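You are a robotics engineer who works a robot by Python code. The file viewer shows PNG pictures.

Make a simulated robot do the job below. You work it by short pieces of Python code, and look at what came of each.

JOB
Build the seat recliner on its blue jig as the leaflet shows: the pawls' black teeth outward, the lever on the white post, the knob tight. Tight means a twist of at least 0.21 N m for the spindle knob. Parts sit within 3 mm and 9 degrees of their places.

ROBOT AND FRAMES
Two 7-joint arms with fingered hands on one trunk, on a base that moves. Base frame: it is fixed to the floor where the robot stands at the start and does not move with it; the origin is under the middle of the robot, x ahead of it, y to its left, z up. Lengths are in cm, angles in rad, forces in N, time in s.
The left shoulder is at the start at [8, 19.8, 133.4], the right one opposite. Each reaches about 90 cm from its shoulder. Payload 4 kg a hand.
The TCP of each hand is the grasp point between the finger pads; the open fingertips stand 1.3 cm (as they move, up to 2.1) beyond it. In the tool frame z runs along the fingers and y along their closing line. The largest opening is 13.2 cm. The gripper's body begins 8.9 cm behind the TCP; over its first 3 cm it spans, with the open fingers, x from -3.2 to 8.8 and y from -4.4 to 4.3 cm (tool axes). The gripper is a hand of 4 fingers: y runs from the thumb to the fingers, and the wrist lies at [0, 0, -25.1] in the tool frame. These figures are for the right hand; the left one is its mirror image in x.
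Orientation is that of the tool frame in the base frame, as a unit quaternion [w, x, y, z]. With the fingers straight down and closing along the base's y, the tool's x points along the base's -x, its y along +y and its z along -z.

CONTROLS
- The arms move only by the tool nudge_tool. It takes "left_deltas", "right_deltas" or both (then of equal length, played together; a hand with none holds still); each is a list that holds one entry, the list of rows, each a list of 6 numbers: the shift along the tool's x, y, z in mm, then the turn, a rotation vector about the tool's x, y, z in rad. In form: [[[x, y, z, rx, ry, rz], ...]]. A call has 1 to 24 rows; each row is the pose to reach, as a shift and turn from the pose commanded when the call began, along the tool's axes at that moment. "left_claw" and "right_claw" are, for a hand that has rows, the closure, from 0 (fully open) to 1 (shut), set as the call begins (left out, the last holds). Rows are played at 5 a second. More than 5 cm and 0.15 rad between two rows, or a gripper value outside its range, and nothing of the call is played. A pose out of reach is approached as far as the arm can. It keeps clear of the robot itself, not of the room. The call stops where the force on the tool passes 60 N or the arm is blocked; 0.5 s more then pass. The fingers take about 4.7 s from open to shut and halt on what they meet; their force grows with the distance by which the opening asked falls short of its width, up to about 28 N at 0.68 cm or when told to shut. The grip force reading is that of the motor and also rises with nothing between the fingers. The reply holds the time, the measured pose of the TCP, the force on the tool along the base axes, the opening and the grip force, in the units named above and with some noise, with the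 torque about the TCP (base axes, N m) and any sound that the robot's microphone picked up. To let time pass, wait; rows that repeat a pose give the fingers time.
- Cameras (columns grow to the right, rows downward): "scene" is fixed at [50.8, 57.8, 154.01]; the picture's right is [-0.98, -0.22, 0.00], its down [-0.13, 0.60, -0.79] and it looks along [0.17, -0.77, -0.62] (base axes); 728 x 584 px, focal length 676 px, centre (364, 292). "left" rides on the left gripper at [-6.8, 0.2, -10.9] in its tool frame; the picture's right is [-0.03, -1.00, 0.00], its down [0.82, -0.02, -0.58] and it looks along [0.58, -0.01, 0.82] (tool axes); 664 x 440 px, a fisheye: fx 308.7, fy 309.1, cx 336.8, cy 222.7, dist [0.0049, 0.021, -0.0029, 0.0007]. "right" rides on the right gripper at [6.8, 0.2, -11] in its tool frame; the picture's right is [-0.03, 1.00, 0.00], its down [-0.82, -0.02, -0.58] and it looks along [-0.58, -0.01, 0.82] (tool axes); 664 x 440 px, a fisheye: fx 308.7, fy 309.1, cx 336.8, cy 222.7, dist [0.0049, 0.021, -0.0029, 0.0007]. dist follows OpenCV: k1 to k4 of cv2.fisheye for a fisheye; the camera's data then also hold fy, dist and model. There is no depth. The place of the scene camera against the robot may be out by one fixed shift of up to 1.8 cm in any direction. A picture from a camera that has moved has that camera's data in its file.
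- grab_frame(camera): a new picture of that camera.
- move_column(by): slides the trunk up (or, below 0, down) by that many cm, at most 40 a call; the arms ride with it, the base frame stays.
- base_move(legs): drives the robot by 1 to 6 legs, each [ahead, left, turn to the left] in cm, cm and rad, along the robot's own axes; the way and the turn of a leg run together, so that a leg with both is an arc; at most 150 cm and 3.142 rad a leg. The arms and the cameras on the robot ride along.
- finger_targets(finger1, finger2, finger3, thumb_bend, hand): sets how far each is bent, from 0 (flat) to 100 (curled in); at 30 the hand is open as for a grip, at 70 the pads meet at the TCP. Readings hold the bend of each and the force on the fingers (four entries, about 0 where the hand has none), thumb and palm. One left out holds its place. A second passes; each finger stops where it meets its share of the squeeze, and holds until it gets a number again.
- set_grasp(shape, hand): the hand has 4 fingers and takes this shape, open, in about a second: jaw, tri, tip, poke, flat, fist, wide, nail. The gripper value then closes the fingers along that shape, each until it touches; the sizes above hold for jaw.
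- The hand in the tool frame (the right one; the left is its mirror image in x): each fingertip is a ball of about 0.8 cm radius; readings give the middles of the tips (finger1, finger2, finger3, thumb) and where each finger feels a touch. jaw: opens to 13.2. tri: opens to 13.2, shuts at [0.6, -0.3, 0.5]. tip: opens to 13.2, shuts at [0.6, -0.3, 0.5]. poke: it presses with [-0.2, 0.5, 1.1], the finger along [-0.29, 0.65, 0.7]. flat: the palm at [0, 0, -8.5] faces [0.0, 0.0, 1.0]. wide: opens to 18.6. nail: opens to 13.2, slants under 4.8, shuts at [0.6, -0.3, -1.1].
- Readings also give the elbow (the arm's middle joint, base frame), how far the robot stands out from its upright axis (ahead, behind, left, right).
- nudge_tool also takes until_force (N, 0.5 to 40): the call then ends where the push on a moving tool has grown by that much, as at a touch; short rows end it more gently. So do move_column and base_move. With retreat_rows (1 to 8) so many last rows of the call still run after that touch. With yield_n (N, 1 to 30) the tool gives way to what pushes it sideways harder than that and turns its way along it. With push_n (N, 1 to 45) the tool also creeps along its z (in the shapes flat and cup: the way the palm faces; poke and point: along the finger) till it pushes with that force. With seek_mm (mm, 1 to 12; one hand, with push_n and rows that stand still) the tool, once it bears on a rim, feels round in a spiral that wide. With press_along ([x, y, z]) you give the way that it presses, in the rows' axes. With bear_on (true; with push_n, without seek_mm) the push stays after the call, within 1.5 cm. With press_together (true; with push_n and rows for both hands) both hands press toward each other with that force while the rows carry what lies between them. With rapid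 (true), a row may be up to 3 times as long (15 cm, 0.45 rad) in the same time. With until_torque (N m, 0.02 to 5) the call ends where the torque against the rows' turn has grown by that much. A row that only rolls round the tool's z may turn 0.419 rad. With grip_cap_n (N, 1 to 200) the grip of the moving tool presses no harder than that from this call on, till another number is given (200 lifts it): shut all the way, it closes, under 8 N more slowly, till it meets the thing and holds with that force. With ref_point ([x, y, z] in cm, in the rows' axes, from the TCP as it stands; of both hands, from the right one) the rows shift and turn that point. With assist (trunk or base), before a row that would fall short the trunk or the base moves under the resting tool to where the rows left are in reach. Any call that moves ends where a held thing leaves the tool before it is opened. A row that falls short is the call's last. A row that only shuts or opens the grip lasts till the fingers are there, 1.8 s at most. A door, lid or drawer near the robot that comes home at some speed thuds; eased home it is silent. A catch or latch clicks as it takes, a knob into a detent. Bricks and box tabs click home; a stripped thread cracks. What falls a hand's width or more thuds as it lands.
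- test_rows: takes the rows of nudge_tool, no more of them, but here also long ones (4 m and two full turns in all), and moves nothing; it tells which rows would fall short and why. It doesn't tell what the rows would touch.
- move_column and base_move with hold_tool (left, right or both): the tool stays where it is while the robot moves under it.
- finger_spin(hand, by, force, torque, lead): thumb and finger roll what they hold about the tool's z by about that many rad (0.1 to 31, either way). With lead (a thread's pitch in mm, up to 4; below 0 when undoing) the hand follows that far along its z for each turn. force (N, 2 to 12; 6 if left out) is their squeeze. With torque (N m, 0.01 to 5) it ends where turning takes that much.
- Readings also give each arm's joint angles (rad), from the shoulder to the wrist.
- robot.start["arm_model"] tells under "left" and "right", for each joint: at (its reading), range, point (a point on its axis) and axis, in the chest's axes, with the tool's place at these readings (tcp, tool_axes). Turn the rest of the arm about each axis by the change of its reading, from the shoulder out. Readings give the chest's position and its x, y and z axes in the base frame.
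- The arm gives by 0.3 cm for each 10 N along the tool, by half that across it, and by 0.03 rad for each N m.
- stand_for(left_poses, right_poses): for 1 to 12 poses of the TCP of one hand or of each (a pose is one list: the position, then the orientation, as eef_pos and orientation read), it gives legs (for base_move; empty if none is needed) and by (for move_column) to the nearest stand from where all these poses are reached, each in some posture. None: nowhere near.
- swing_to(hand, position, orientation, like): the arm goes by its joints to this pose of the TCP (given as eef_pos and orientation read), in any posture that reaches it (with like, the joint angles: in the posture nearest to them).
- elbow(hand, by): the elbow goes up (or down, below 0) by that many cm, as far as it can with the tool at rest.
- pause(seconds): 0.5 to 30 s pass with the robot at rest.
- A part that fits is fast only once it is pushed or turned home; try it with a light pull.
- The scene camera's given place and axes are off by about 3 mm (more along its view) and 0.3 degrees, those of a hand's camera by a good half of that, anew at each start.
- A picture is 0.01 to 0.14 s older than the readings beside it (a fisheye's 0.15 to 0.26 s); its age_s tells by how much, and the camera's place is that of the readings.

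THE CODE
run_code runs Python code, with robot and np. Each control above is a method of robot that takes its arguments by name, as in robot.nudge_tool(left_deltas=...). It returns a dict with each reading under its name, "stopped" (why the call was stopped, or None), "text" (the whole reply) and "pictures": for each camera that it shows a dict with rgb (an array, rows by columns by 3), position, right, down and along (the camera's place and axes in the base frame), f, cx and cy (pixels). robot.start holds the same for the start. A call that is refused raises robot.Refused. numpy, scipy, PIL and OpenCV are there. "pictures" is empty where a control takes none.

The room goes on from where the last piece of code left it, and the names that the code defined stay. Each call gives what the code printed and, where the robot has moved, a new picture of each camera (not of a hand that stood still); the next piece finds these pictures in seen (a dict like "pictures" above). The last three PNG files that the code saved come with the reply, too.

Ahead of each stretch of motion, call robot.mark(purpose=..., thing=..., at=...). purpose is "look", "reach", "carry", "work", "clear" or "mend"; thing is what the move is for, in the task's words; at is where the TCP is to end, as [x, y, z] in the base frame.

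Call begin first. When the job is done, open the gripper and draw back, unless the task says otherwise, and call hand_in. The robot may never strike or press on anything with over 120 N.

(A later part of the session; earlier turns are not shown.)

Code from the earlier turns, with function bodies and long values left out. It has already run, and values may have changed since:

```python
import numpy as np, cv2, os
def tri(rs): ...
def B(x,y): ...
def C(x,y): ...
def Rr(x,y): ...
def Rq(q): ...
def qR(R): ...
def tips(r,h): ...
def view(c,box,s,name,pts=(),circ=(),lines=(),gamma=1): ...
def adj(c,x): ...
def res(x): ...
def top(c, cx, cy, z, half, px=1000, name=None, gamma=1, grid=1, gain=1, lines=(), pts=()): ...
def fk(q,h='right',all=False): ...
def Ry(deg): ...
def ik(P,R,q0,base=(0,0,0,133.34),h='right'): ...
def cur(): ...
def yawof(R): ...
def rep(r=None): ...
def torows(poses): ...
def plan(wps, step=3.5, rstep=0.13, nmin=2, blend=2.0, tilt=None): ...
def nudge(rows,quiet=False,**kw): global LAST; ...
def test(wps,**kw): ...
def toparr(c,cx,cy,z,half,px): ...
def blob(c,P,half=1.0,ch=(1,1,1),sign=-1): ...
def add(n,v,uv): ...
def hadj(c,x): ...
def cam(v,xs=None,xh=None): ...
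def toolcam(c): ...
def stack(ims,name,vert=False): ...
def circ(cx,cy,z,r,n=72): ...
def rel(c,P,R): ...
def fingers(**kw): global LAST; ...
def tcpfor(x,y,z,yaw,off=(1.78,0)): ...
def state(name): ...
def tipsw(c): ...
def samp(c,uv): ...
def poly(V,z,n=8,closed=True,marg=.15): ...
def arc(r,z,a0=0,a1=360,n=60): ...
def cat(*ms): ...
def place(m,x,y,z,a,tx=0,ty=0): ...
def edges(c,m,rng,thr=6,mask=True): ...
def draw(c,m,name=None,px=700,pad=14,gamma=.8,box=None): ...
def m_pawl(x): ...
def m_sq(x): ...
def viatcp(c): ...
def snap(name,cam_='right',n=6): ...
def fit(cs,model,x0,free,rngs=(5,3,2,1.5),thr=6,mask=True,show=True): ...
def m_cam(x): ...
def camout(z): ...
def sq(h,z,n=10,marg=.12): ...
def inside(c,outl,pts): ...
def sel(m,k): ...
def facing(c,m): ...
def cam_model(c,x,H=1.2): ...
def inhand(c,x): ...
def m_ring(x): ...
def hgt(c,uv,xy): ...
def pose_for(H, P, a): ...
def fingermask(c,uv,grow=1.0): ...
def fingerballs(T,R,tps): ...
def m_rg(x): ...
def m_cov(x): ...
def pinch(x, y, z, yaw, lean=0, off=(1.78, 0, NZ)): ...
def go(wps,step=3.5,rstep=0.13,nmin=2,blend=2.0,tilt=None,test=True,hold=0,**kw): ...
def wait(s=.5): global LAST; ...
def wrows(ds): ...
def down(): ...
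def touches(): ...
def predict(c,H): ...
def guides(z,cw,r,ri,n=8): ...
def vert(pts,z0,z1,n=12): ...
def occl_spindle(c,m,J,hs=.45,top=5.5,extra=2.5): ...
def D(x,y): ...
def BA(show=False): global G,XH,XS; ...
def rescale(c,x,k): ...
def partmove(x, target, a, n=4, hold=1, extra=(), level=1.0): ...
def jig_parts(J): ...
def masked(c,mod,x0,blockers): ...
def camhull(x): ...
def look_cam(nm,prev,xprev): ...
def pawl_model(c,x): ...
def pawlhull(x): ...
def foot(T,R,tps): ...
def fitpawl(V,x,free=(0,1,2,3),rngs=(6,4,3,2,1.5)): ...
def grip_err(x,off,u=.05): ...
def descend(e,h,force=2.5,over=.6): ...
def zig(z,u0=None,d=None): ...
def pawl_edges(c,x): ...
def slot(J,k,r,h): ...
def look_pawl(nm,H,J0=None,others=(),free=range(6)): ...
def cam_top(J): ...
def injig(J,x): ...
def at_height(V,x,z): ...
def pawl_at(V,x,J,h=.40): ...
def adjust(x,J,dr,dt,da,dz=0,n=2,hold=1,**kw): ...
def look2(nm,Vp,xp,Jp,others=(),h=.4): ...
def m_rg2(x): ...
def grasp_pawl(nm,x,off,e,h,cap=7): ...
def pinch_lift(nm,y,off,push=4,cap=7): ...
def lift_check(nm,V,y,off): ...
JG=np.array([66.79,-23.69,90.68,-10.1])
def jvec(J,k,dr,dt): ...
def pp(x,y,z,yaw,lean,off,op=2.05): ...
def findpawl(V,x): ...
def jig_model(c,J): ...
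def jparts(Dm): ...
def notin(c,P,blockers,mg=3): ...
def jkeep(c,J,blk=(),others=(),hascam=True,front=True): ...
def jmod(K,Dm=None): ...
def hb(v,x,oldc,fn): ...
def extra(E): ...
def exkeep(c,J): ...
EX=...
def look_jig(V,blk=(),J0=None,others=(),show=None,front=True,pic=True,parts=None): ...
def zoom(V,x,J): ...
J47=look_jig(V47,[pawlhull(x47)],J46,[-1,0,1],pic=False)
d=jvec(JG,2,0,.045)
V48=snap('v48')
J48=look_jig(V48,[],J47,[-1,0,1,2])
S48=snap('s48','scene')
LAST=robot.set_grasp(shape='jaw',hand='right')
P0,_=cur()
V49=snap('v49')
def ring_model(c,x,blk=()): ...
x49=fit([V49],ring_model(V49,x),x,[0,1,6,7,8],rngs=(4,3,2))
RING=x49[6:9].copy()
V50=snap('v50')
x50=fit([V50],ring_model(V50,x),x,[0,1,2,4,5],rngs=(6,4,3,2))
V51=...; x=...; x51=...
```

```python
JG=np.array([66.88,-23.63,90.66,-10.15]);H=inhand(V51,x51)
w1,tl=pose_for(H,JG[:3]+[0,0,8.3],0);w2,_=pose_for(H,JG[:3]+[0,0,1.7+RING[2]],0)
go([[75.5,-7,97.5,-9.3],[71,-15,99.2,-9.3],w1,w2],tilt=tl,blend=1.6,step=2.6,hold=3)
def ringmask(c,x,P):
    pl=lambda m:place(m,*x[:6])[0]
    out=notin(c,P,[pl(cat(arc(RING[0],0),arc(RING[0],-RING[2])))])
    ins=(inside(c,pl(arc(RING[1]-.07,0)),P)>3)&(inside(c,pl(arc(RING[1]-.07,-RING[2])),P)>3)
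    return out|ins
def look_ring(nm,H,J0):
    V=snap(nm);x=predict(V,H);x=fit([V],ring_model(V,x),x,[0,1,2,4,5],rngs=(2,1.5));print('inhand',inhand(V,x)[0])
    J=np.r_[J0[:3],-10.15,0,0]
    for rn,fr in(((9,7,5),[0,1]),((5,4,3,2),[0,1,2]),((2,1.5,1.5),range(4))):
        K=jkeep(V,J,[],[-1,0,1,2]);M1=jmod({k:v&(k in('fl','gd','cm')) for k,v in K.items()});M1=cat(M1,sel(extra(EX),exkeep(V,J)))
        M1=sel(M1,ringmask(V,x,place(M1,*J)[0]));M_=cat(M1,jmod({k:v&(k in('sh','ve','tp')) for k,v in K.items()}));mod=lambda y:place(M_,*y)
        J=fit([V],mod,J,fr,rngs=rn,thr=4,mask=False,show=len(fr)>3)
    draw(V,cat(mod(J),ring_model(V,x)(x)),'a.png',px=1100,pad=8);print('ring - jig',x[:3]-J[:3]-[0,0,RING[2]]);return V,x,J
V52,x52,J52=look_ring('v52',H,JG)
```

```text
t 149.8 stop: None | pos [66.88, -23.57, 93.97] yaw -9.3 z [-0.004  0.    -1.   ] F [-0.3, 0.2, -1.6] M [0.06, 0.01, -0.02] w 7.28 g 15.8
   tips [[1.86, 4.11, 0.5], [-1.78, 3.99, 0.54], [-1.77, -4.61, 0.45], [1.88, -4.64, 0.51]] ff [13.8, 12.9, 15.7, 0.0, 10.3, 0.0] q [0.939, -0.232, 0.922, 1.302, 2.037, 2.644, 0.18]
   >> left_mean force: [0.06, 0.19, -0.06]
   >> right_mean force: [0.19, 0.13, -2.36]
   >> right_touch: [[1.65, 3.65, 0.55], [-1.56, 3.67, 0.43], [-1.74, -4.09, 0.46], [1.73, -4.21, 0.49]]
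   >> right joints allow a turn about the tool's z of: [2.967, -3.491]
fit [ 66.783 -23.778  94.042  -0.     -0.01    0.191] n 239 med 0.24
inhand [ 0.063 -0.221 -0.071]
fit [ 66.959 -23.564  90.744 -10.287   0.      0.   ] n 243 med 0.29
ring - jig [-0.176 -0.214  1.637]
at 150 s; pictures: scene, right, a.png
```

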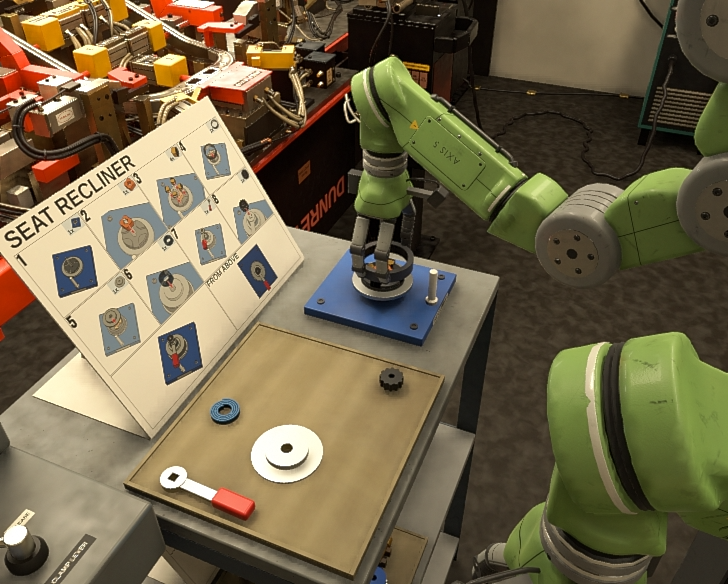

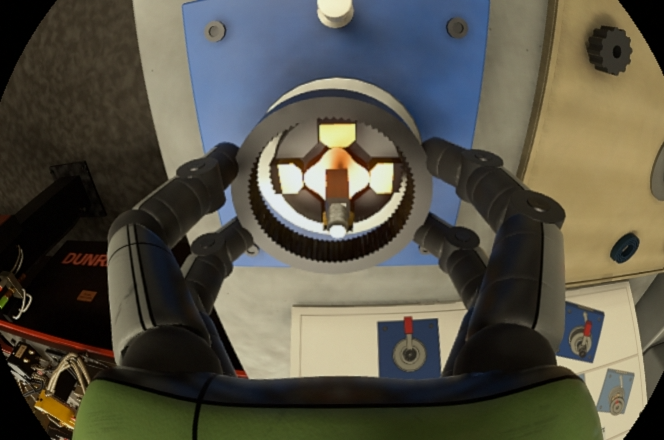

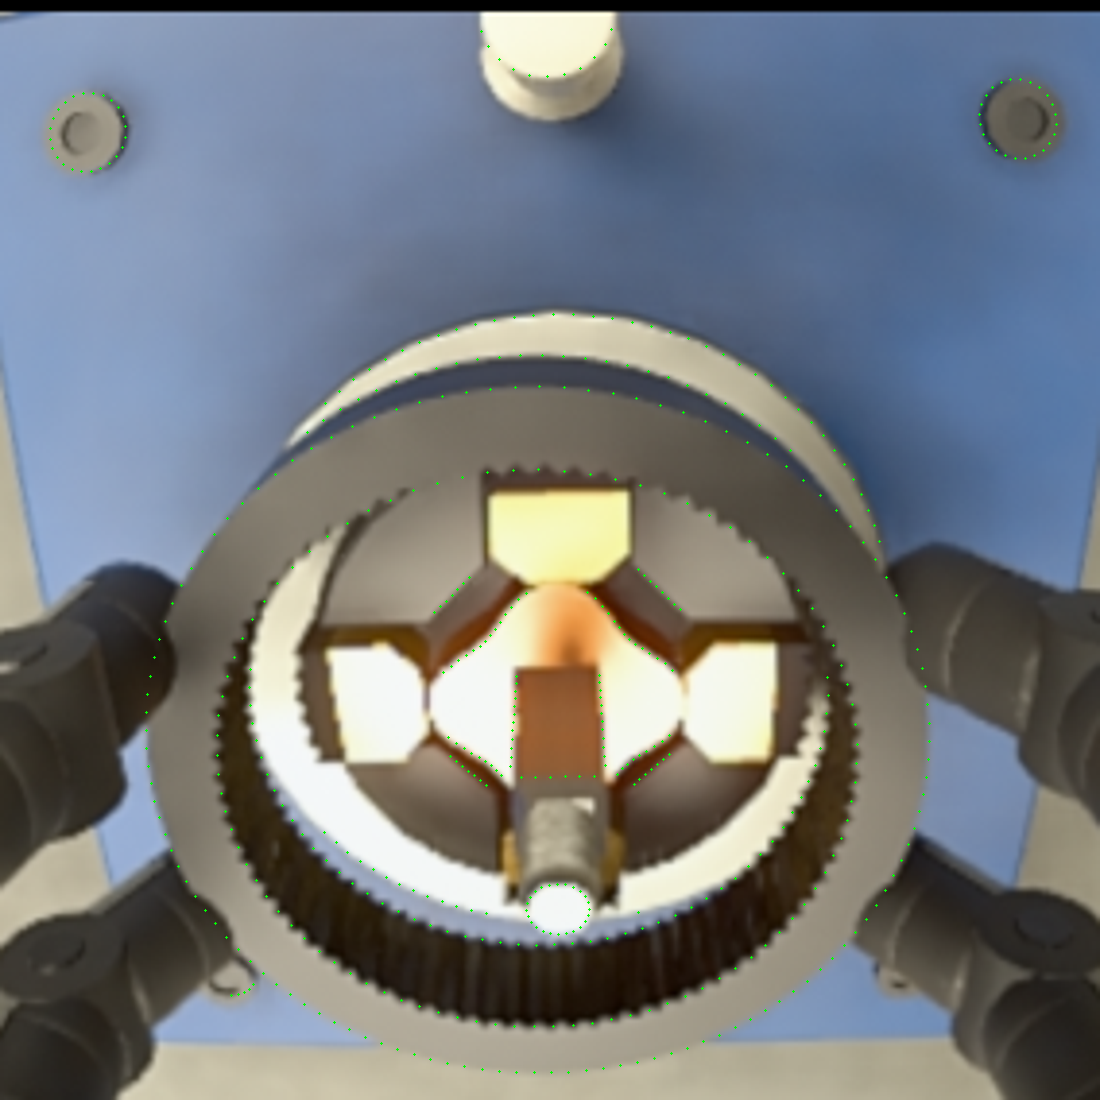

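```python
nudge(wrows([(.1,.11,-.15),(.176,.19,-.35),(.176,.19,-.35),(.176,.19,-.35)]))
V53,x53,J53=look_ring('v53',H,J52)
e=J53[:2]-x53[:2]+[0,-.025]
if np.hypot(*e)<.15:
    nudge(wrows([(e[0],e[1],-z) for z in(.05,.2,.35,.55,.8,1.05,1.25,1.45,1.6,1.72,1.84,1.96,2.1,2.25)]),until_force=3.5)
    V54,x54,J54=look_ring('v54',H,J53);S54=snap('s54','scene');view(S54,(335,235,430,305),11,'c.png',gamma=.6)
```

```text
t 150.8 stop: None | pos [67.04, -23.39, 93.57] yaw -9.3 z [-0.004  0.    -1.   ] F [-0.5, 0.3, -1.5] M [0.01, 0.0, 0.02] w 7.28 g 15.5
   tips [[1.86, 4.11, 0.5], [-1.78, 3.99, 0.54], [-1.77, -4.61, 0.45], [1.88, -4.64, 0.51]] ff [13.9, 13.0, 15.7, 0.0, 10.4, 0.1] q [0.932, -0.222, 0.899, 1.307, 2.049, 2.63, 0.199]
   >> left_mean force: [0.09, 0.04, 0.0]
   >> right_mean force: [-0.14, -0.28, -2.57]
   >> right_touch: [[1.72, 3.77, 0.51], [-1.65, 3.53, 0.5], [-1.66, -4.12, 0.56], [1.7, -4.18, 0.44]]
   >> right joints allow a turn about the tool's z of: [2.967, -3.491]
fit [ 66.94  -23.601  93.64   -0.      0.096   0.112] n 237 med 0.23
inhand [ 0.065 -0.225 -0.07 ]
fit [ 66.78  -23.6    90.696 -10.172   0.      0.   ] n 233 med 0.27
ring - jig [ 0.16  -0.002  1.284]
at 151 s; pictures: scene, right, a.png
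```

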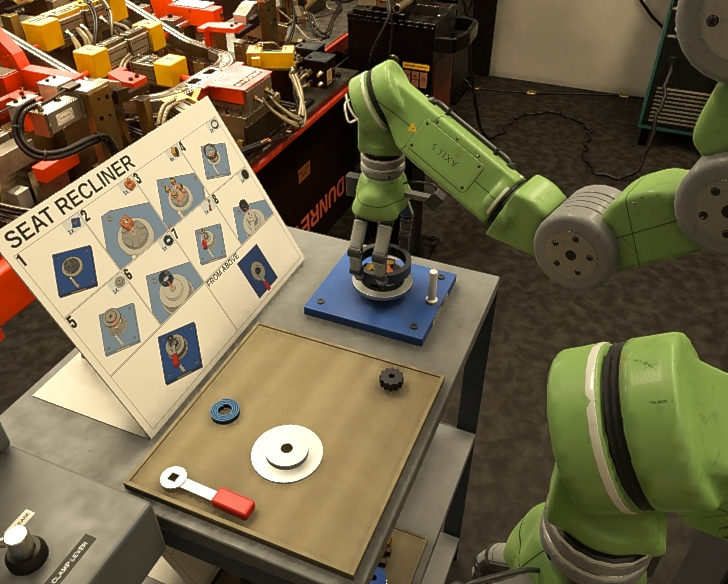

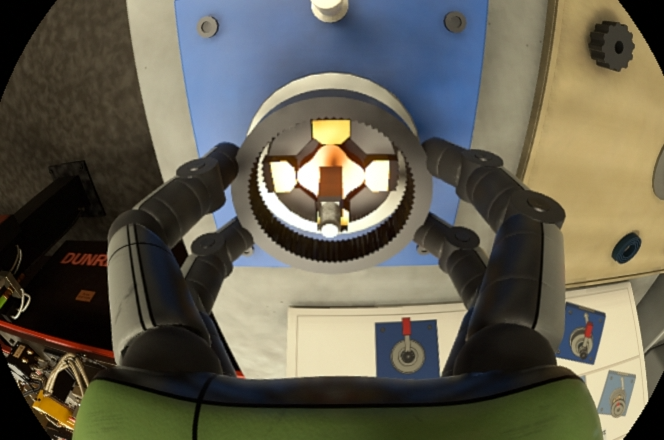

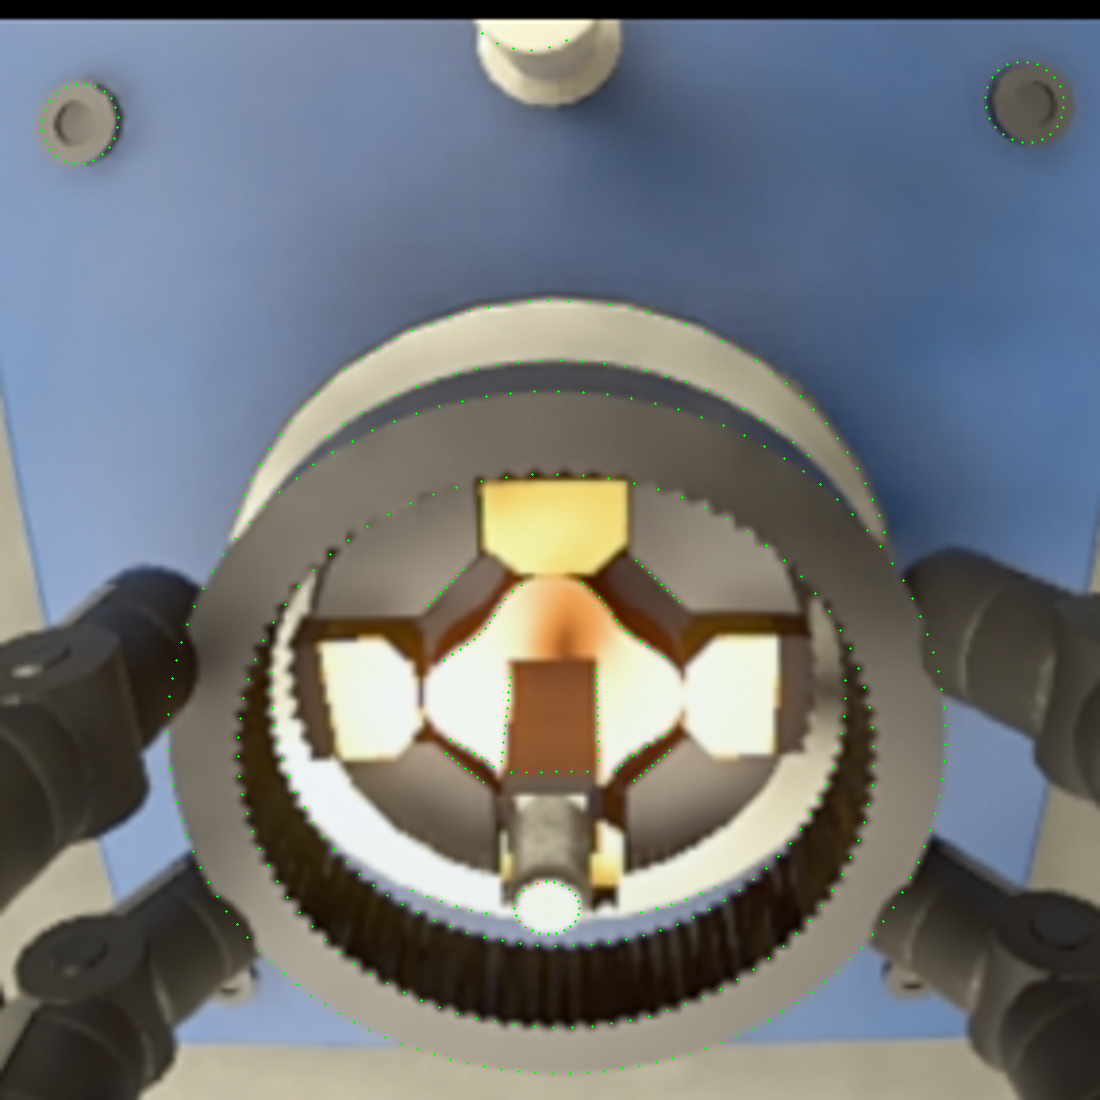

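```python
nudge(wrows([(-.12,-.03,-.1),(-.12,-.03,-.1)]))
V53,x53,J53=look_ring('v53b',H,J53)
e=J53[:2]-x53[:2]+[0,-.025]
if np.hypot(*e)<.1:
    e*=.6
    nudge(wrows([(e[0],e[1],-z) for z in(.1,.25,.45,.7,.95,1.15,1.35,1.5,1.62,1.74,1.86,2.0,2.15)]),until_force=3.5)
    V54,x54,J54=look_ring('v54',H,J53);S54=snap('s54','scene');view(S54,(335,235,430,305),11,'c.png',gamma=.6)
```

```text
t 151.2 stop: None | pos [66.98, -23.5, 93.56] yaw -9.3 z [-0.002 -0.002 -1.   ] F [0.3, 0.3, -2.3] M [0.03, -0.02, -0.01] w 7.28 g 15.7
   tips [[1.86, 4.11, 0.5], [-1.78, 3.99, 0.54], [-1.77, -4.61, 0.45], [1.88, -4.64, 0.51]] ff [13.7, 12.9, 15.7, 0.0, 10.3, 0.0] q [0.934, -0.22, 0.897, 1.309, 2.053, 2.627, 0.201]
   >> right_touch: [[1.78, 3.68, 0.56], [-1.59, 3.57, 0.47], [-1.65, -4.12, 0.48], [1.69, -4.17, 0.52]]
   >> right joints allow a turn about the tool's z of: [2.967, -3.491]
fit [ 66.879 -23.716  93.63   -0.      0.089  -0.028] n 235 med 0.22
inhand [ 0.065 -0.229 -0.069]
fit [ 66.769 -23.706  90.67  -10.211   0.      0.   ] n 233 med 0.29
ring - jig [ 0.11  -0.01   1.299]
at 151 s; pictures: scene, a.png
```

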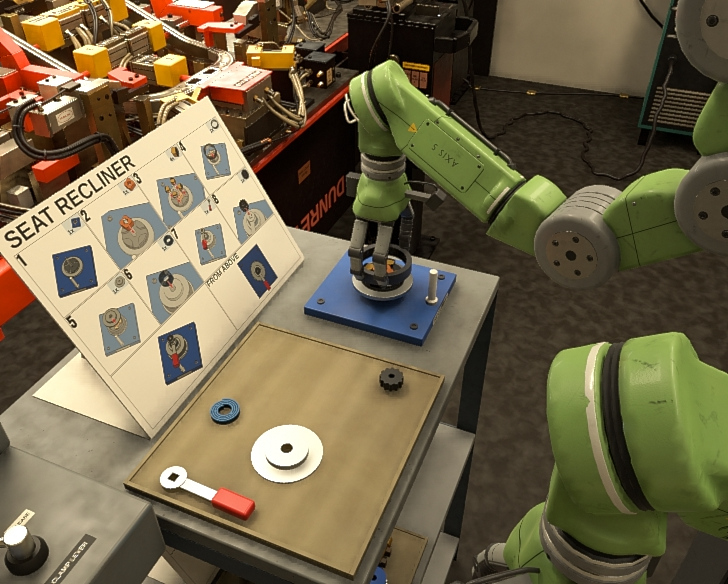

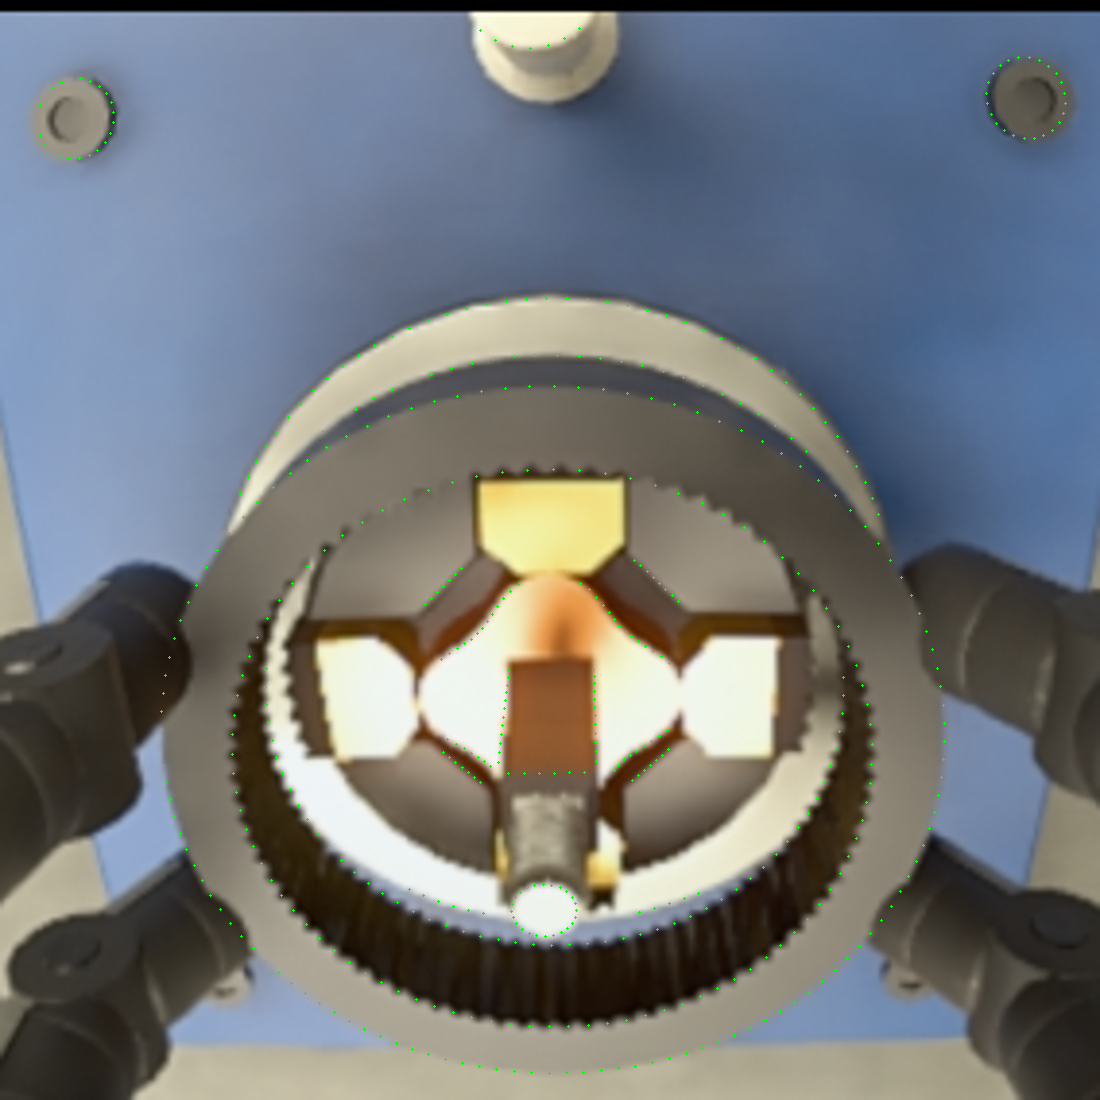

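```python
nudge(wrows([(-.04,-.01,-z) for z in(.1,.25,.45,.7,.95,1.15,1.35,1.5,1.62,1.74,1.86,2.0,2.15)]),until_force=3.5)
V54,x54,J54=look_ring('v54',H,J53);S54=snap('s54','scene');view(S54,(335,235,430,305),11,'c.png',gamma=.6)
```

```text
t 154.3 stop: stopped in row 13 (right hand): the force on the tool changed by as much as was asked; the commanded pose now lies on the row's line, as far along as the tool got | pos [66.98, -23.4, 91.76] yaw -9.2 z [-0.    -0.002 -1.   ] F [1.9, 0.7, -0.3] M [0.04, -0.08, -0.05] w 7.28 g 16.1
   tips [[1.86, 4.11, 0.5], [-1.78, 3.99, 0.54], [-1.77, -4.61, 0.45], [1.82, -4.63, 0.52]] ff [14.0, 13.8, 16.2, 0.1, 11.0, 0.0] q [0.935, -0.202, 0.817, 1.342, 2.112, 2.555, 0.257]
   >> right_touch: [[1.59, 3.72, 0.51], [-1.68, 3.64, 0.46], [-1.71, -4.09, 0.52], [1.57, -4.25, 0.4]]
   >> right joints allow a turn about the tool's z of: [2.967, -3.491]
   >> stopped in row 13 (right hand): the force on the tool changed by as much as was asked; the commanded pose now lies on the row's line, as far along as the tool got
fit [ 66.893 -23.603  91.833   0.114   0.036  -0.445] n 209 med 0.24
inhand [ 0.054 -0.215 -0.073]
fit [ 66.871 -23.531  90.643 -10.101   0.      0.   ] n 225 med 0.34
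ring - jig [ 0.021 -0.072 -0.47 ]
at 154 s; pictures: scene, right, a.png, c.png
```

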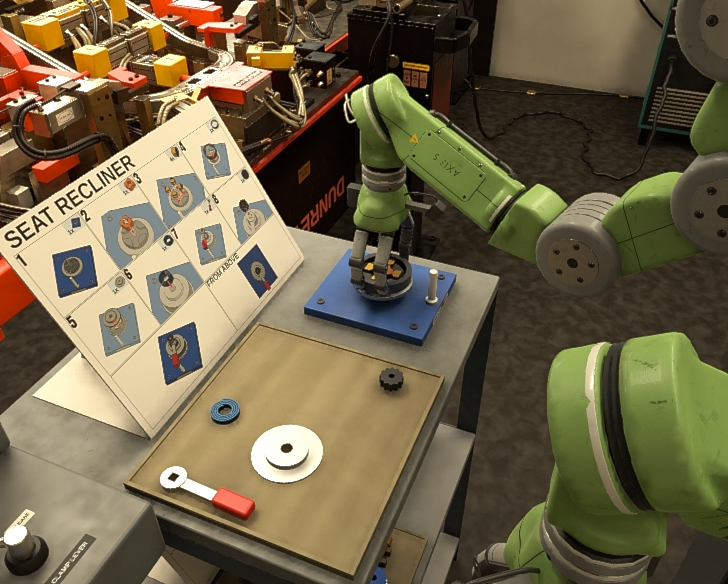

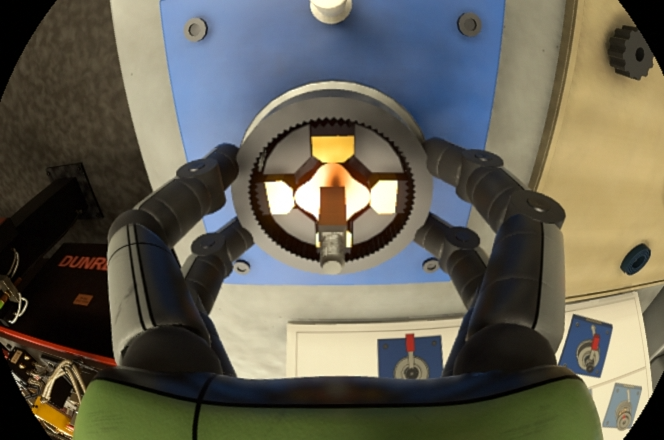

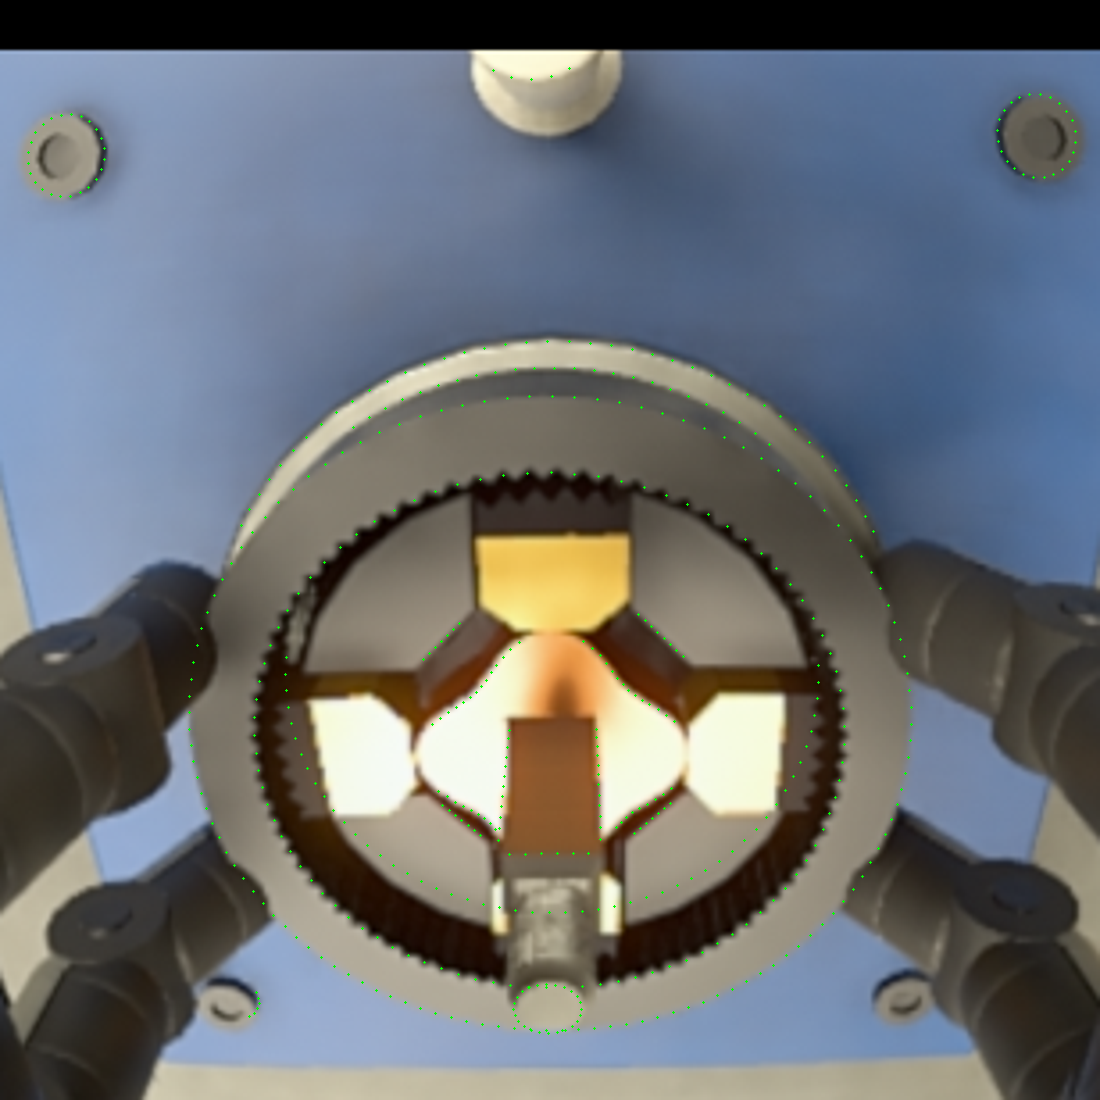

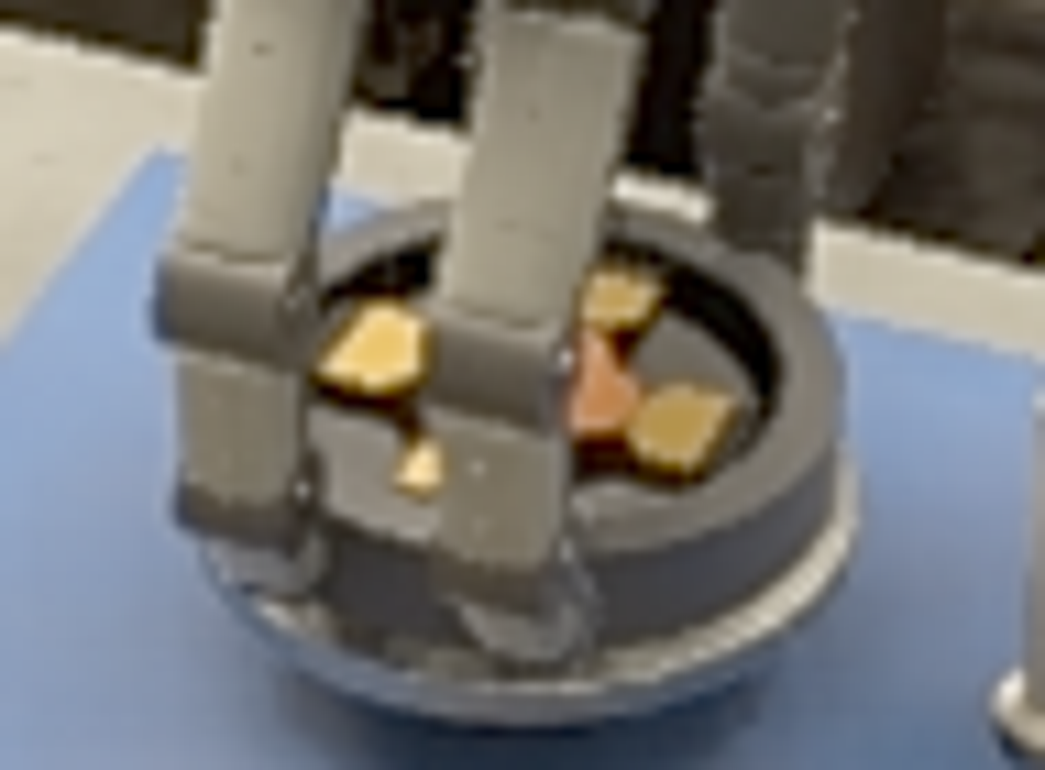

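```python
robot.mark(purpose='clear',thing='toothed ring',at=[67,-23.4,98.6])
nudge(wrows([(0,0,z) for z in(0,0,0,.4,1.6,3.4,5.2,6.4,6.8)]),right_claw=0.27)
V55=snap('v55');S55=snap('s55','scene');view(S55,(335,235,430,305),10,'c.png',gamma=.6)
COV=np.array([2.62,.75,4.33,.8,.25])
def cov_model(c,x,blk=()):
    pl=lambda m:place(m,*x[:6]);ms=lambda d:[arc(d[0],0,n=72),arc(d[1],0,n=36),arc(d[0],-d[3],n=72),arc(d[2],-d[3],n=120),arc(d[2],-d[3]-d[4],n=120),arc(d[1],-d[3]-d[4],n=36)]
    m=ms(COV);W=[pl(a)[0] for a in m];K=[np.ones(72,bool),np.ones(36,bool),inside(c,W[0],W[2])<-3.5,inside(c,W[0],W[3])<-3,inside(c,W[3],W[4])<-2.5,inside(c,W[1],W[5])>3.5]
    K=[k&notin(c,a,blk) for k,a in zip(K,W)]
    return lambda y:place(cat(*[sel(a,k) for a,k in zip(ms(y[6:11] if len(y)>6 else COV),K)]),*y[:6])
ims=[]
for v in('v21','v35','v49','v9'):
    c=cam(v);x=np.r_[71.7,9.3,87.97,0,0,0,COV];x=fit([c],cov_model(c,x),x,[0,1],rngs=(7,5,3),show=False);x=fit([c],cov_model(c,x),x,[0,1,6,7,8,9,10],rngs=(3,2,1.5),thr=4);ims.append(draw(c,cov_model(c,x)(x),px=650,pad=6))
stack([stack(ims[:2],'a.png'),stack(ims[2:],'a.png')],'a.png',True)
```

```text
t 157.8 stop: None | pos [66.81, -23.52, 98.64] yaw -9.3 z [-0.004 -0.002 -1.   ] F [0.2, 0.7, -0.3] M [0.01, 0.0, 0.02] w 9.72 g 0.0
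   tips [[1.76, 5.63, 0.51], [-1.87, 5.64, 0.4], [-1.81, -5.56, 0.54], [1.77, -5.61, 0.55]] ff [0.1, 0.0, 0.0, 0.1, 0.0, 0.1] q [0.937, -0.3, 1.173, 1.175, 1.885, 2.815, 0.03]
   >> right joints allow a turn about the tool's z of: [2.967, -3.316]
fit [71.91   9.403 87.97   0.     0.     0.     2.611  0.738  4.326  0.818  0.282] n 180 med 0.11
fit [71.834  9.316 87.97   0.     0.     0.     2.604  0.742  4.317  0.804  0.002] n 153 med 0.11
fit [71.819  9.466 87.97   0.     0.     0.     2.626  0.756  4.347  0.811  0.3  ] n 208 med 0.10
fit [71.802  9.254 87.97   0.     0.     0.     2.6    0.738  4.297  0.799  0.31 ] n 166 med 0.11
at 158 s; pictures: scene, right, c.png, a.png
```

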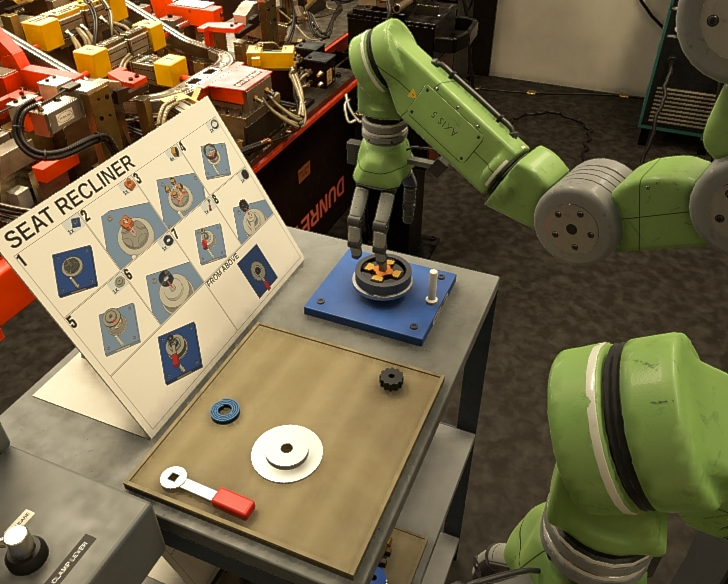

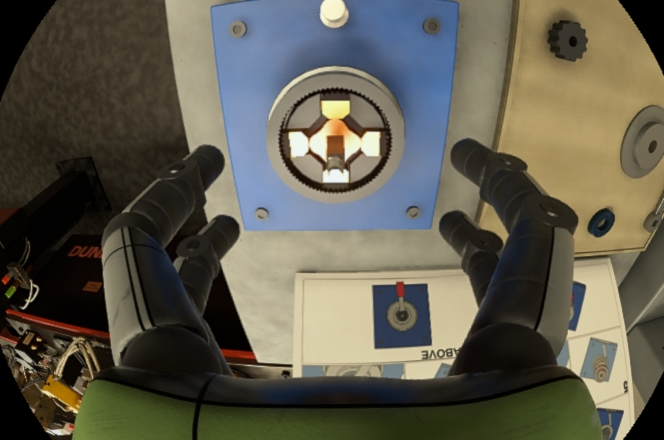

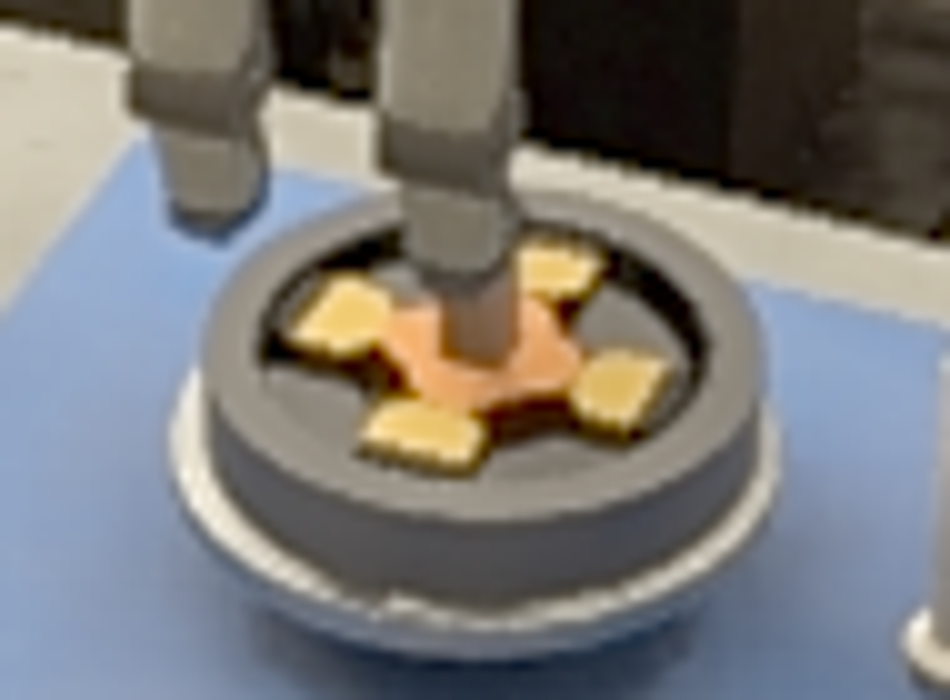

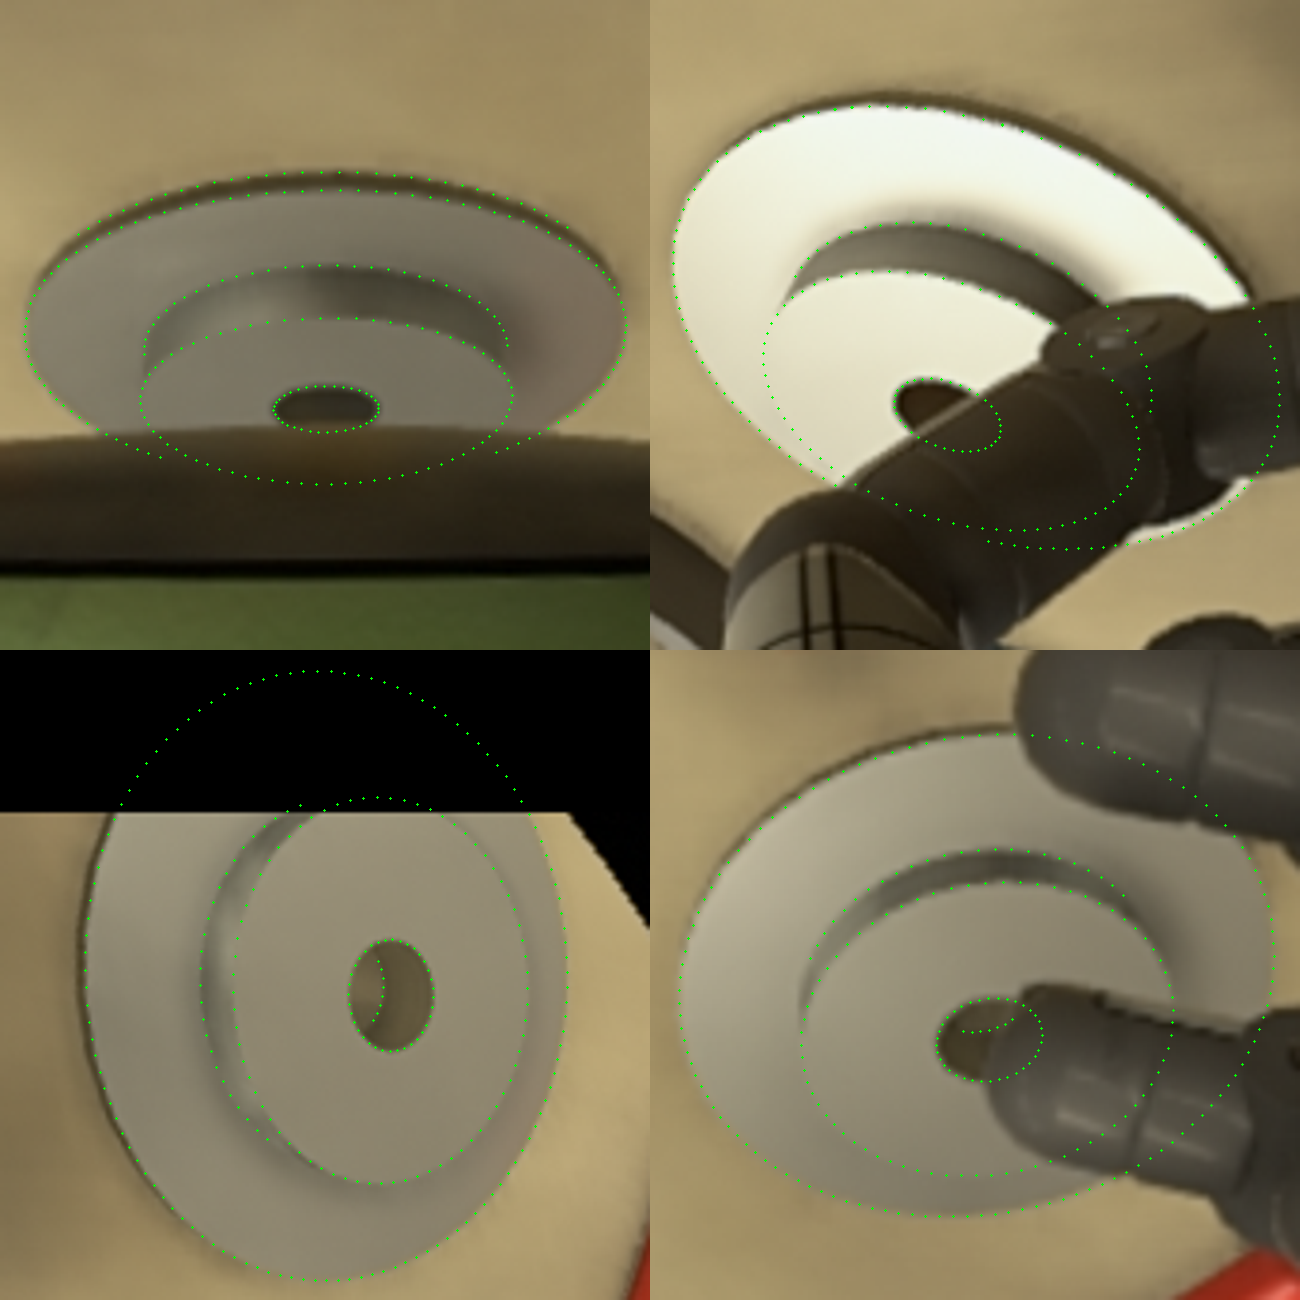

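```python
COV=np.array([2.62,.745,4.34,.812,.305])
robot.mark(purpose='reach',thing='cover',at=[71.85,9.4,86.85])
LAST=robot.set_grasp(shape='nail',hand='right')
go([[68.5,-14,98.3,-9.3],[71.8,8,91.5,-9.3],[71.85,9.4,88.8,-9.3]],blend=3,step=2.6,hold=3,right_claw=0.645)
def fitcov(V,x,free=(0,1,2,4,5),blk=(),r0=(8,5,3)):
    x=fit([V],cov_model(V,x,blk),x,[0,1],rngs=r0,show=False);return fit([V],cov_model(V,x,blk),x,free,rngs=(3,2,1.5),thr=4)
V56=snap('v56');x56=fitcov(V56,np.array([71.85,9.4,88,0,0,0]),(0,1,2));print(inhand(V56,x56)[0]);draw(V56,cov_model(V56,x56)(x56),'a.png',px=800)
```

```text
t 162.5 stop: None | pos [71.91, 9.7, 88.82] yaw -9.3 z [-0.002 -0.004 -1.   ] F [0.8, 0.0, 0.5] M [0.01, 0.01, 0.0] w 4.81 g 0.0
   tips [[1.81, 3.23, -1.18], [-1.84, 3.07, -1.19], [-1.77, -3.1, -1.03], [1.88, -3.24, -1.14]] ff [0.1, 0.0, 0.1, 0.0, 0.0, 0.1] q [0.105, 0.162, 0.295, 1.463, 2.166, 2.485, 1.143]
   >> left_mean force: [-0.14, 0.0, -0.06]
   >> right_mean force: [-0.07, -0.18, -0.18]
   >> right joints allow a turn about the tool's z of: [1.745, -4.538]
fit [71.826  9.441 88.055  0.     0.     0.   ] n 200 med 0.22
[ 0.039 -0.266  0.767]
at 163 s; pictures: scene, right, a.png
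```

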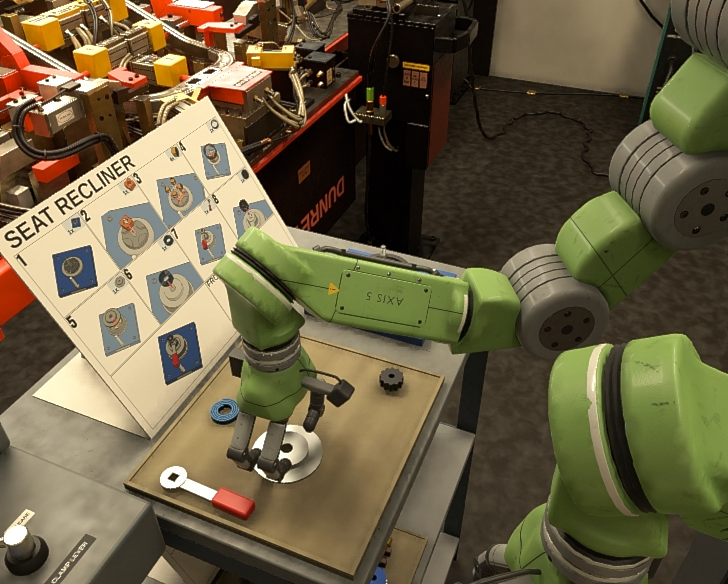

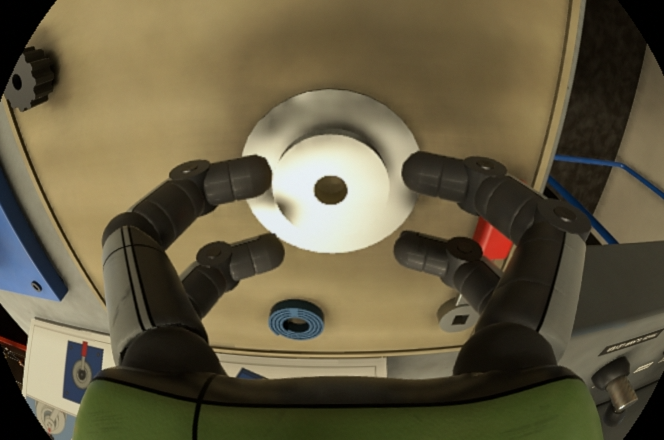

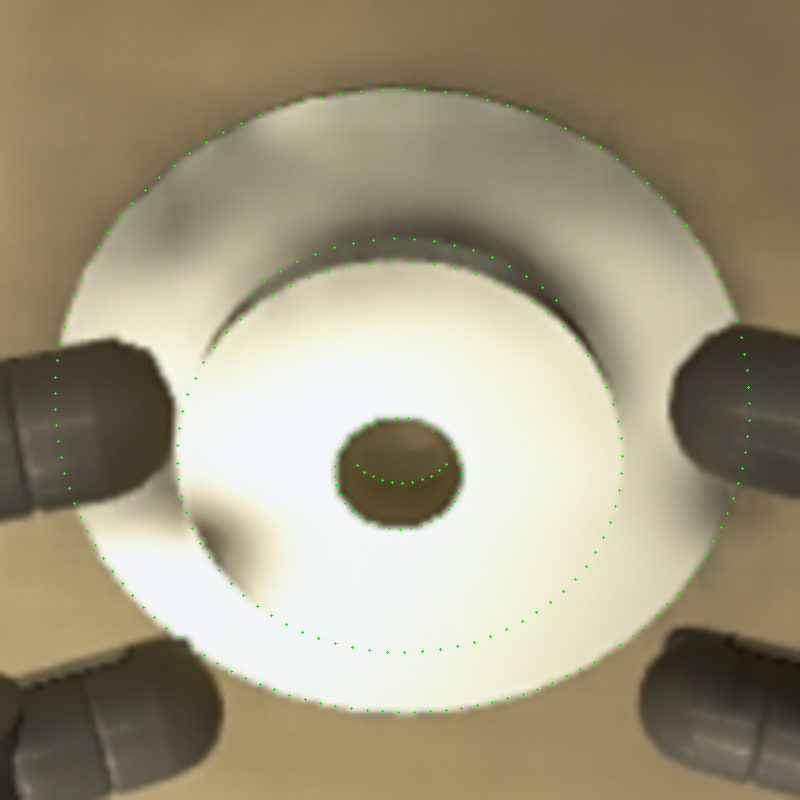

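```python
e=cur()[1].apply([.04,-.25,0]);descend(e,1.9)
V57=snap('v57');x57=fitcov(V57,x56,(0,1,2));h=inhand(V57,x57)[0];print(h,touches())
if h[2]<-1.0 and np.hypot(*h[:2])<.3:
    nudge([[0]*6]*2,push_n=3,quiet=True)
    nudge([[0]*6]*3,right_claw=0.85,grip_cap_n=12,push_n=3)
    V58=snap('v58');x58=fitcov(V58,x57);print(inhand(V58,x58)[0]);draw(V58,cov_model(V58,x58)(x58),'a.png',px=800)
```

```text
t 164.7 stop: stopped in row 8 (right hand): the force on the tool changed by as much as was asked; the commanded pose now lies on the row's line, as far along as the tool got | pos [72.08, 9.33, 86.98] yaw -9.3 z [-0.002 -0.004 -1.   ] F [0.7, -0.2, 0.1] M [-0.01, -0.03, -0.02] w 4.82 g 0.2
   tips [[1.81, 3.23, -1.18], [-1.84, 3.07, -1.19], [-1.77, -3.1, -1.03], [1.88, -3.24, -1.14]] ff [0.1, 0.0, 0.1, 0.1, 0.0, 0.0] q [0.112, 0.171, 0.246, 1.456, 2.236, 2.393, 1.204]
   >> right joints allow a turn about the tool's z of: [1.745, -4.363]
   >> stopped in row 8 (right hand): the force on the tool changed by as much as was asked; the commanded pose now lies on the row's line, as far along as the tool got
fit [71.953  9.39  88.074  0.     0.     0.   ] n 182 med 0.22
[ 0.136  0.034 -1.094] None
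t 166.4 stop: None | pos [71.92, 9.28, 86.73] yaw -9.1 z [-0.004 -0.004 -1.   ] F [0.0, 1.2, 1.8] M [0.0, 0.03, -0.04] w 3.63 g 12.1
   tips [[1.78, 2.61, -1.11], [-1.85, 2.48, -1.22], [-1.79, -2.55, -1.14], [1.88, -2.72, -1.14]] ff [9.7, 7.7, 6.0, 0.0, 10.1, 0.1] q [0.113, 0.171, 0.244, 1.454, 2.239, 2.389, 1.206]
   >> left_mean force: [-0.24, 0.01, 0.35]
   >> right_mean force: [-0.04, 0.29, 1.48]
   >> right_touch: [[1.39, 2.2, -0.64], [-1.36, 2.01, -0.76], [-1.38, -2.07, -0.69], [1.43, -2.24, -0.44]]
   >> right joints allow a turn about the tool's z of: [1.745, -4.363]
fit [71.851  9.333 87.874  0.    -0.061 -0.377] n 155 med 0.16
[ 0.08   0.037 -1.143]
at 166 s; pictures: scene, right, a.png
```

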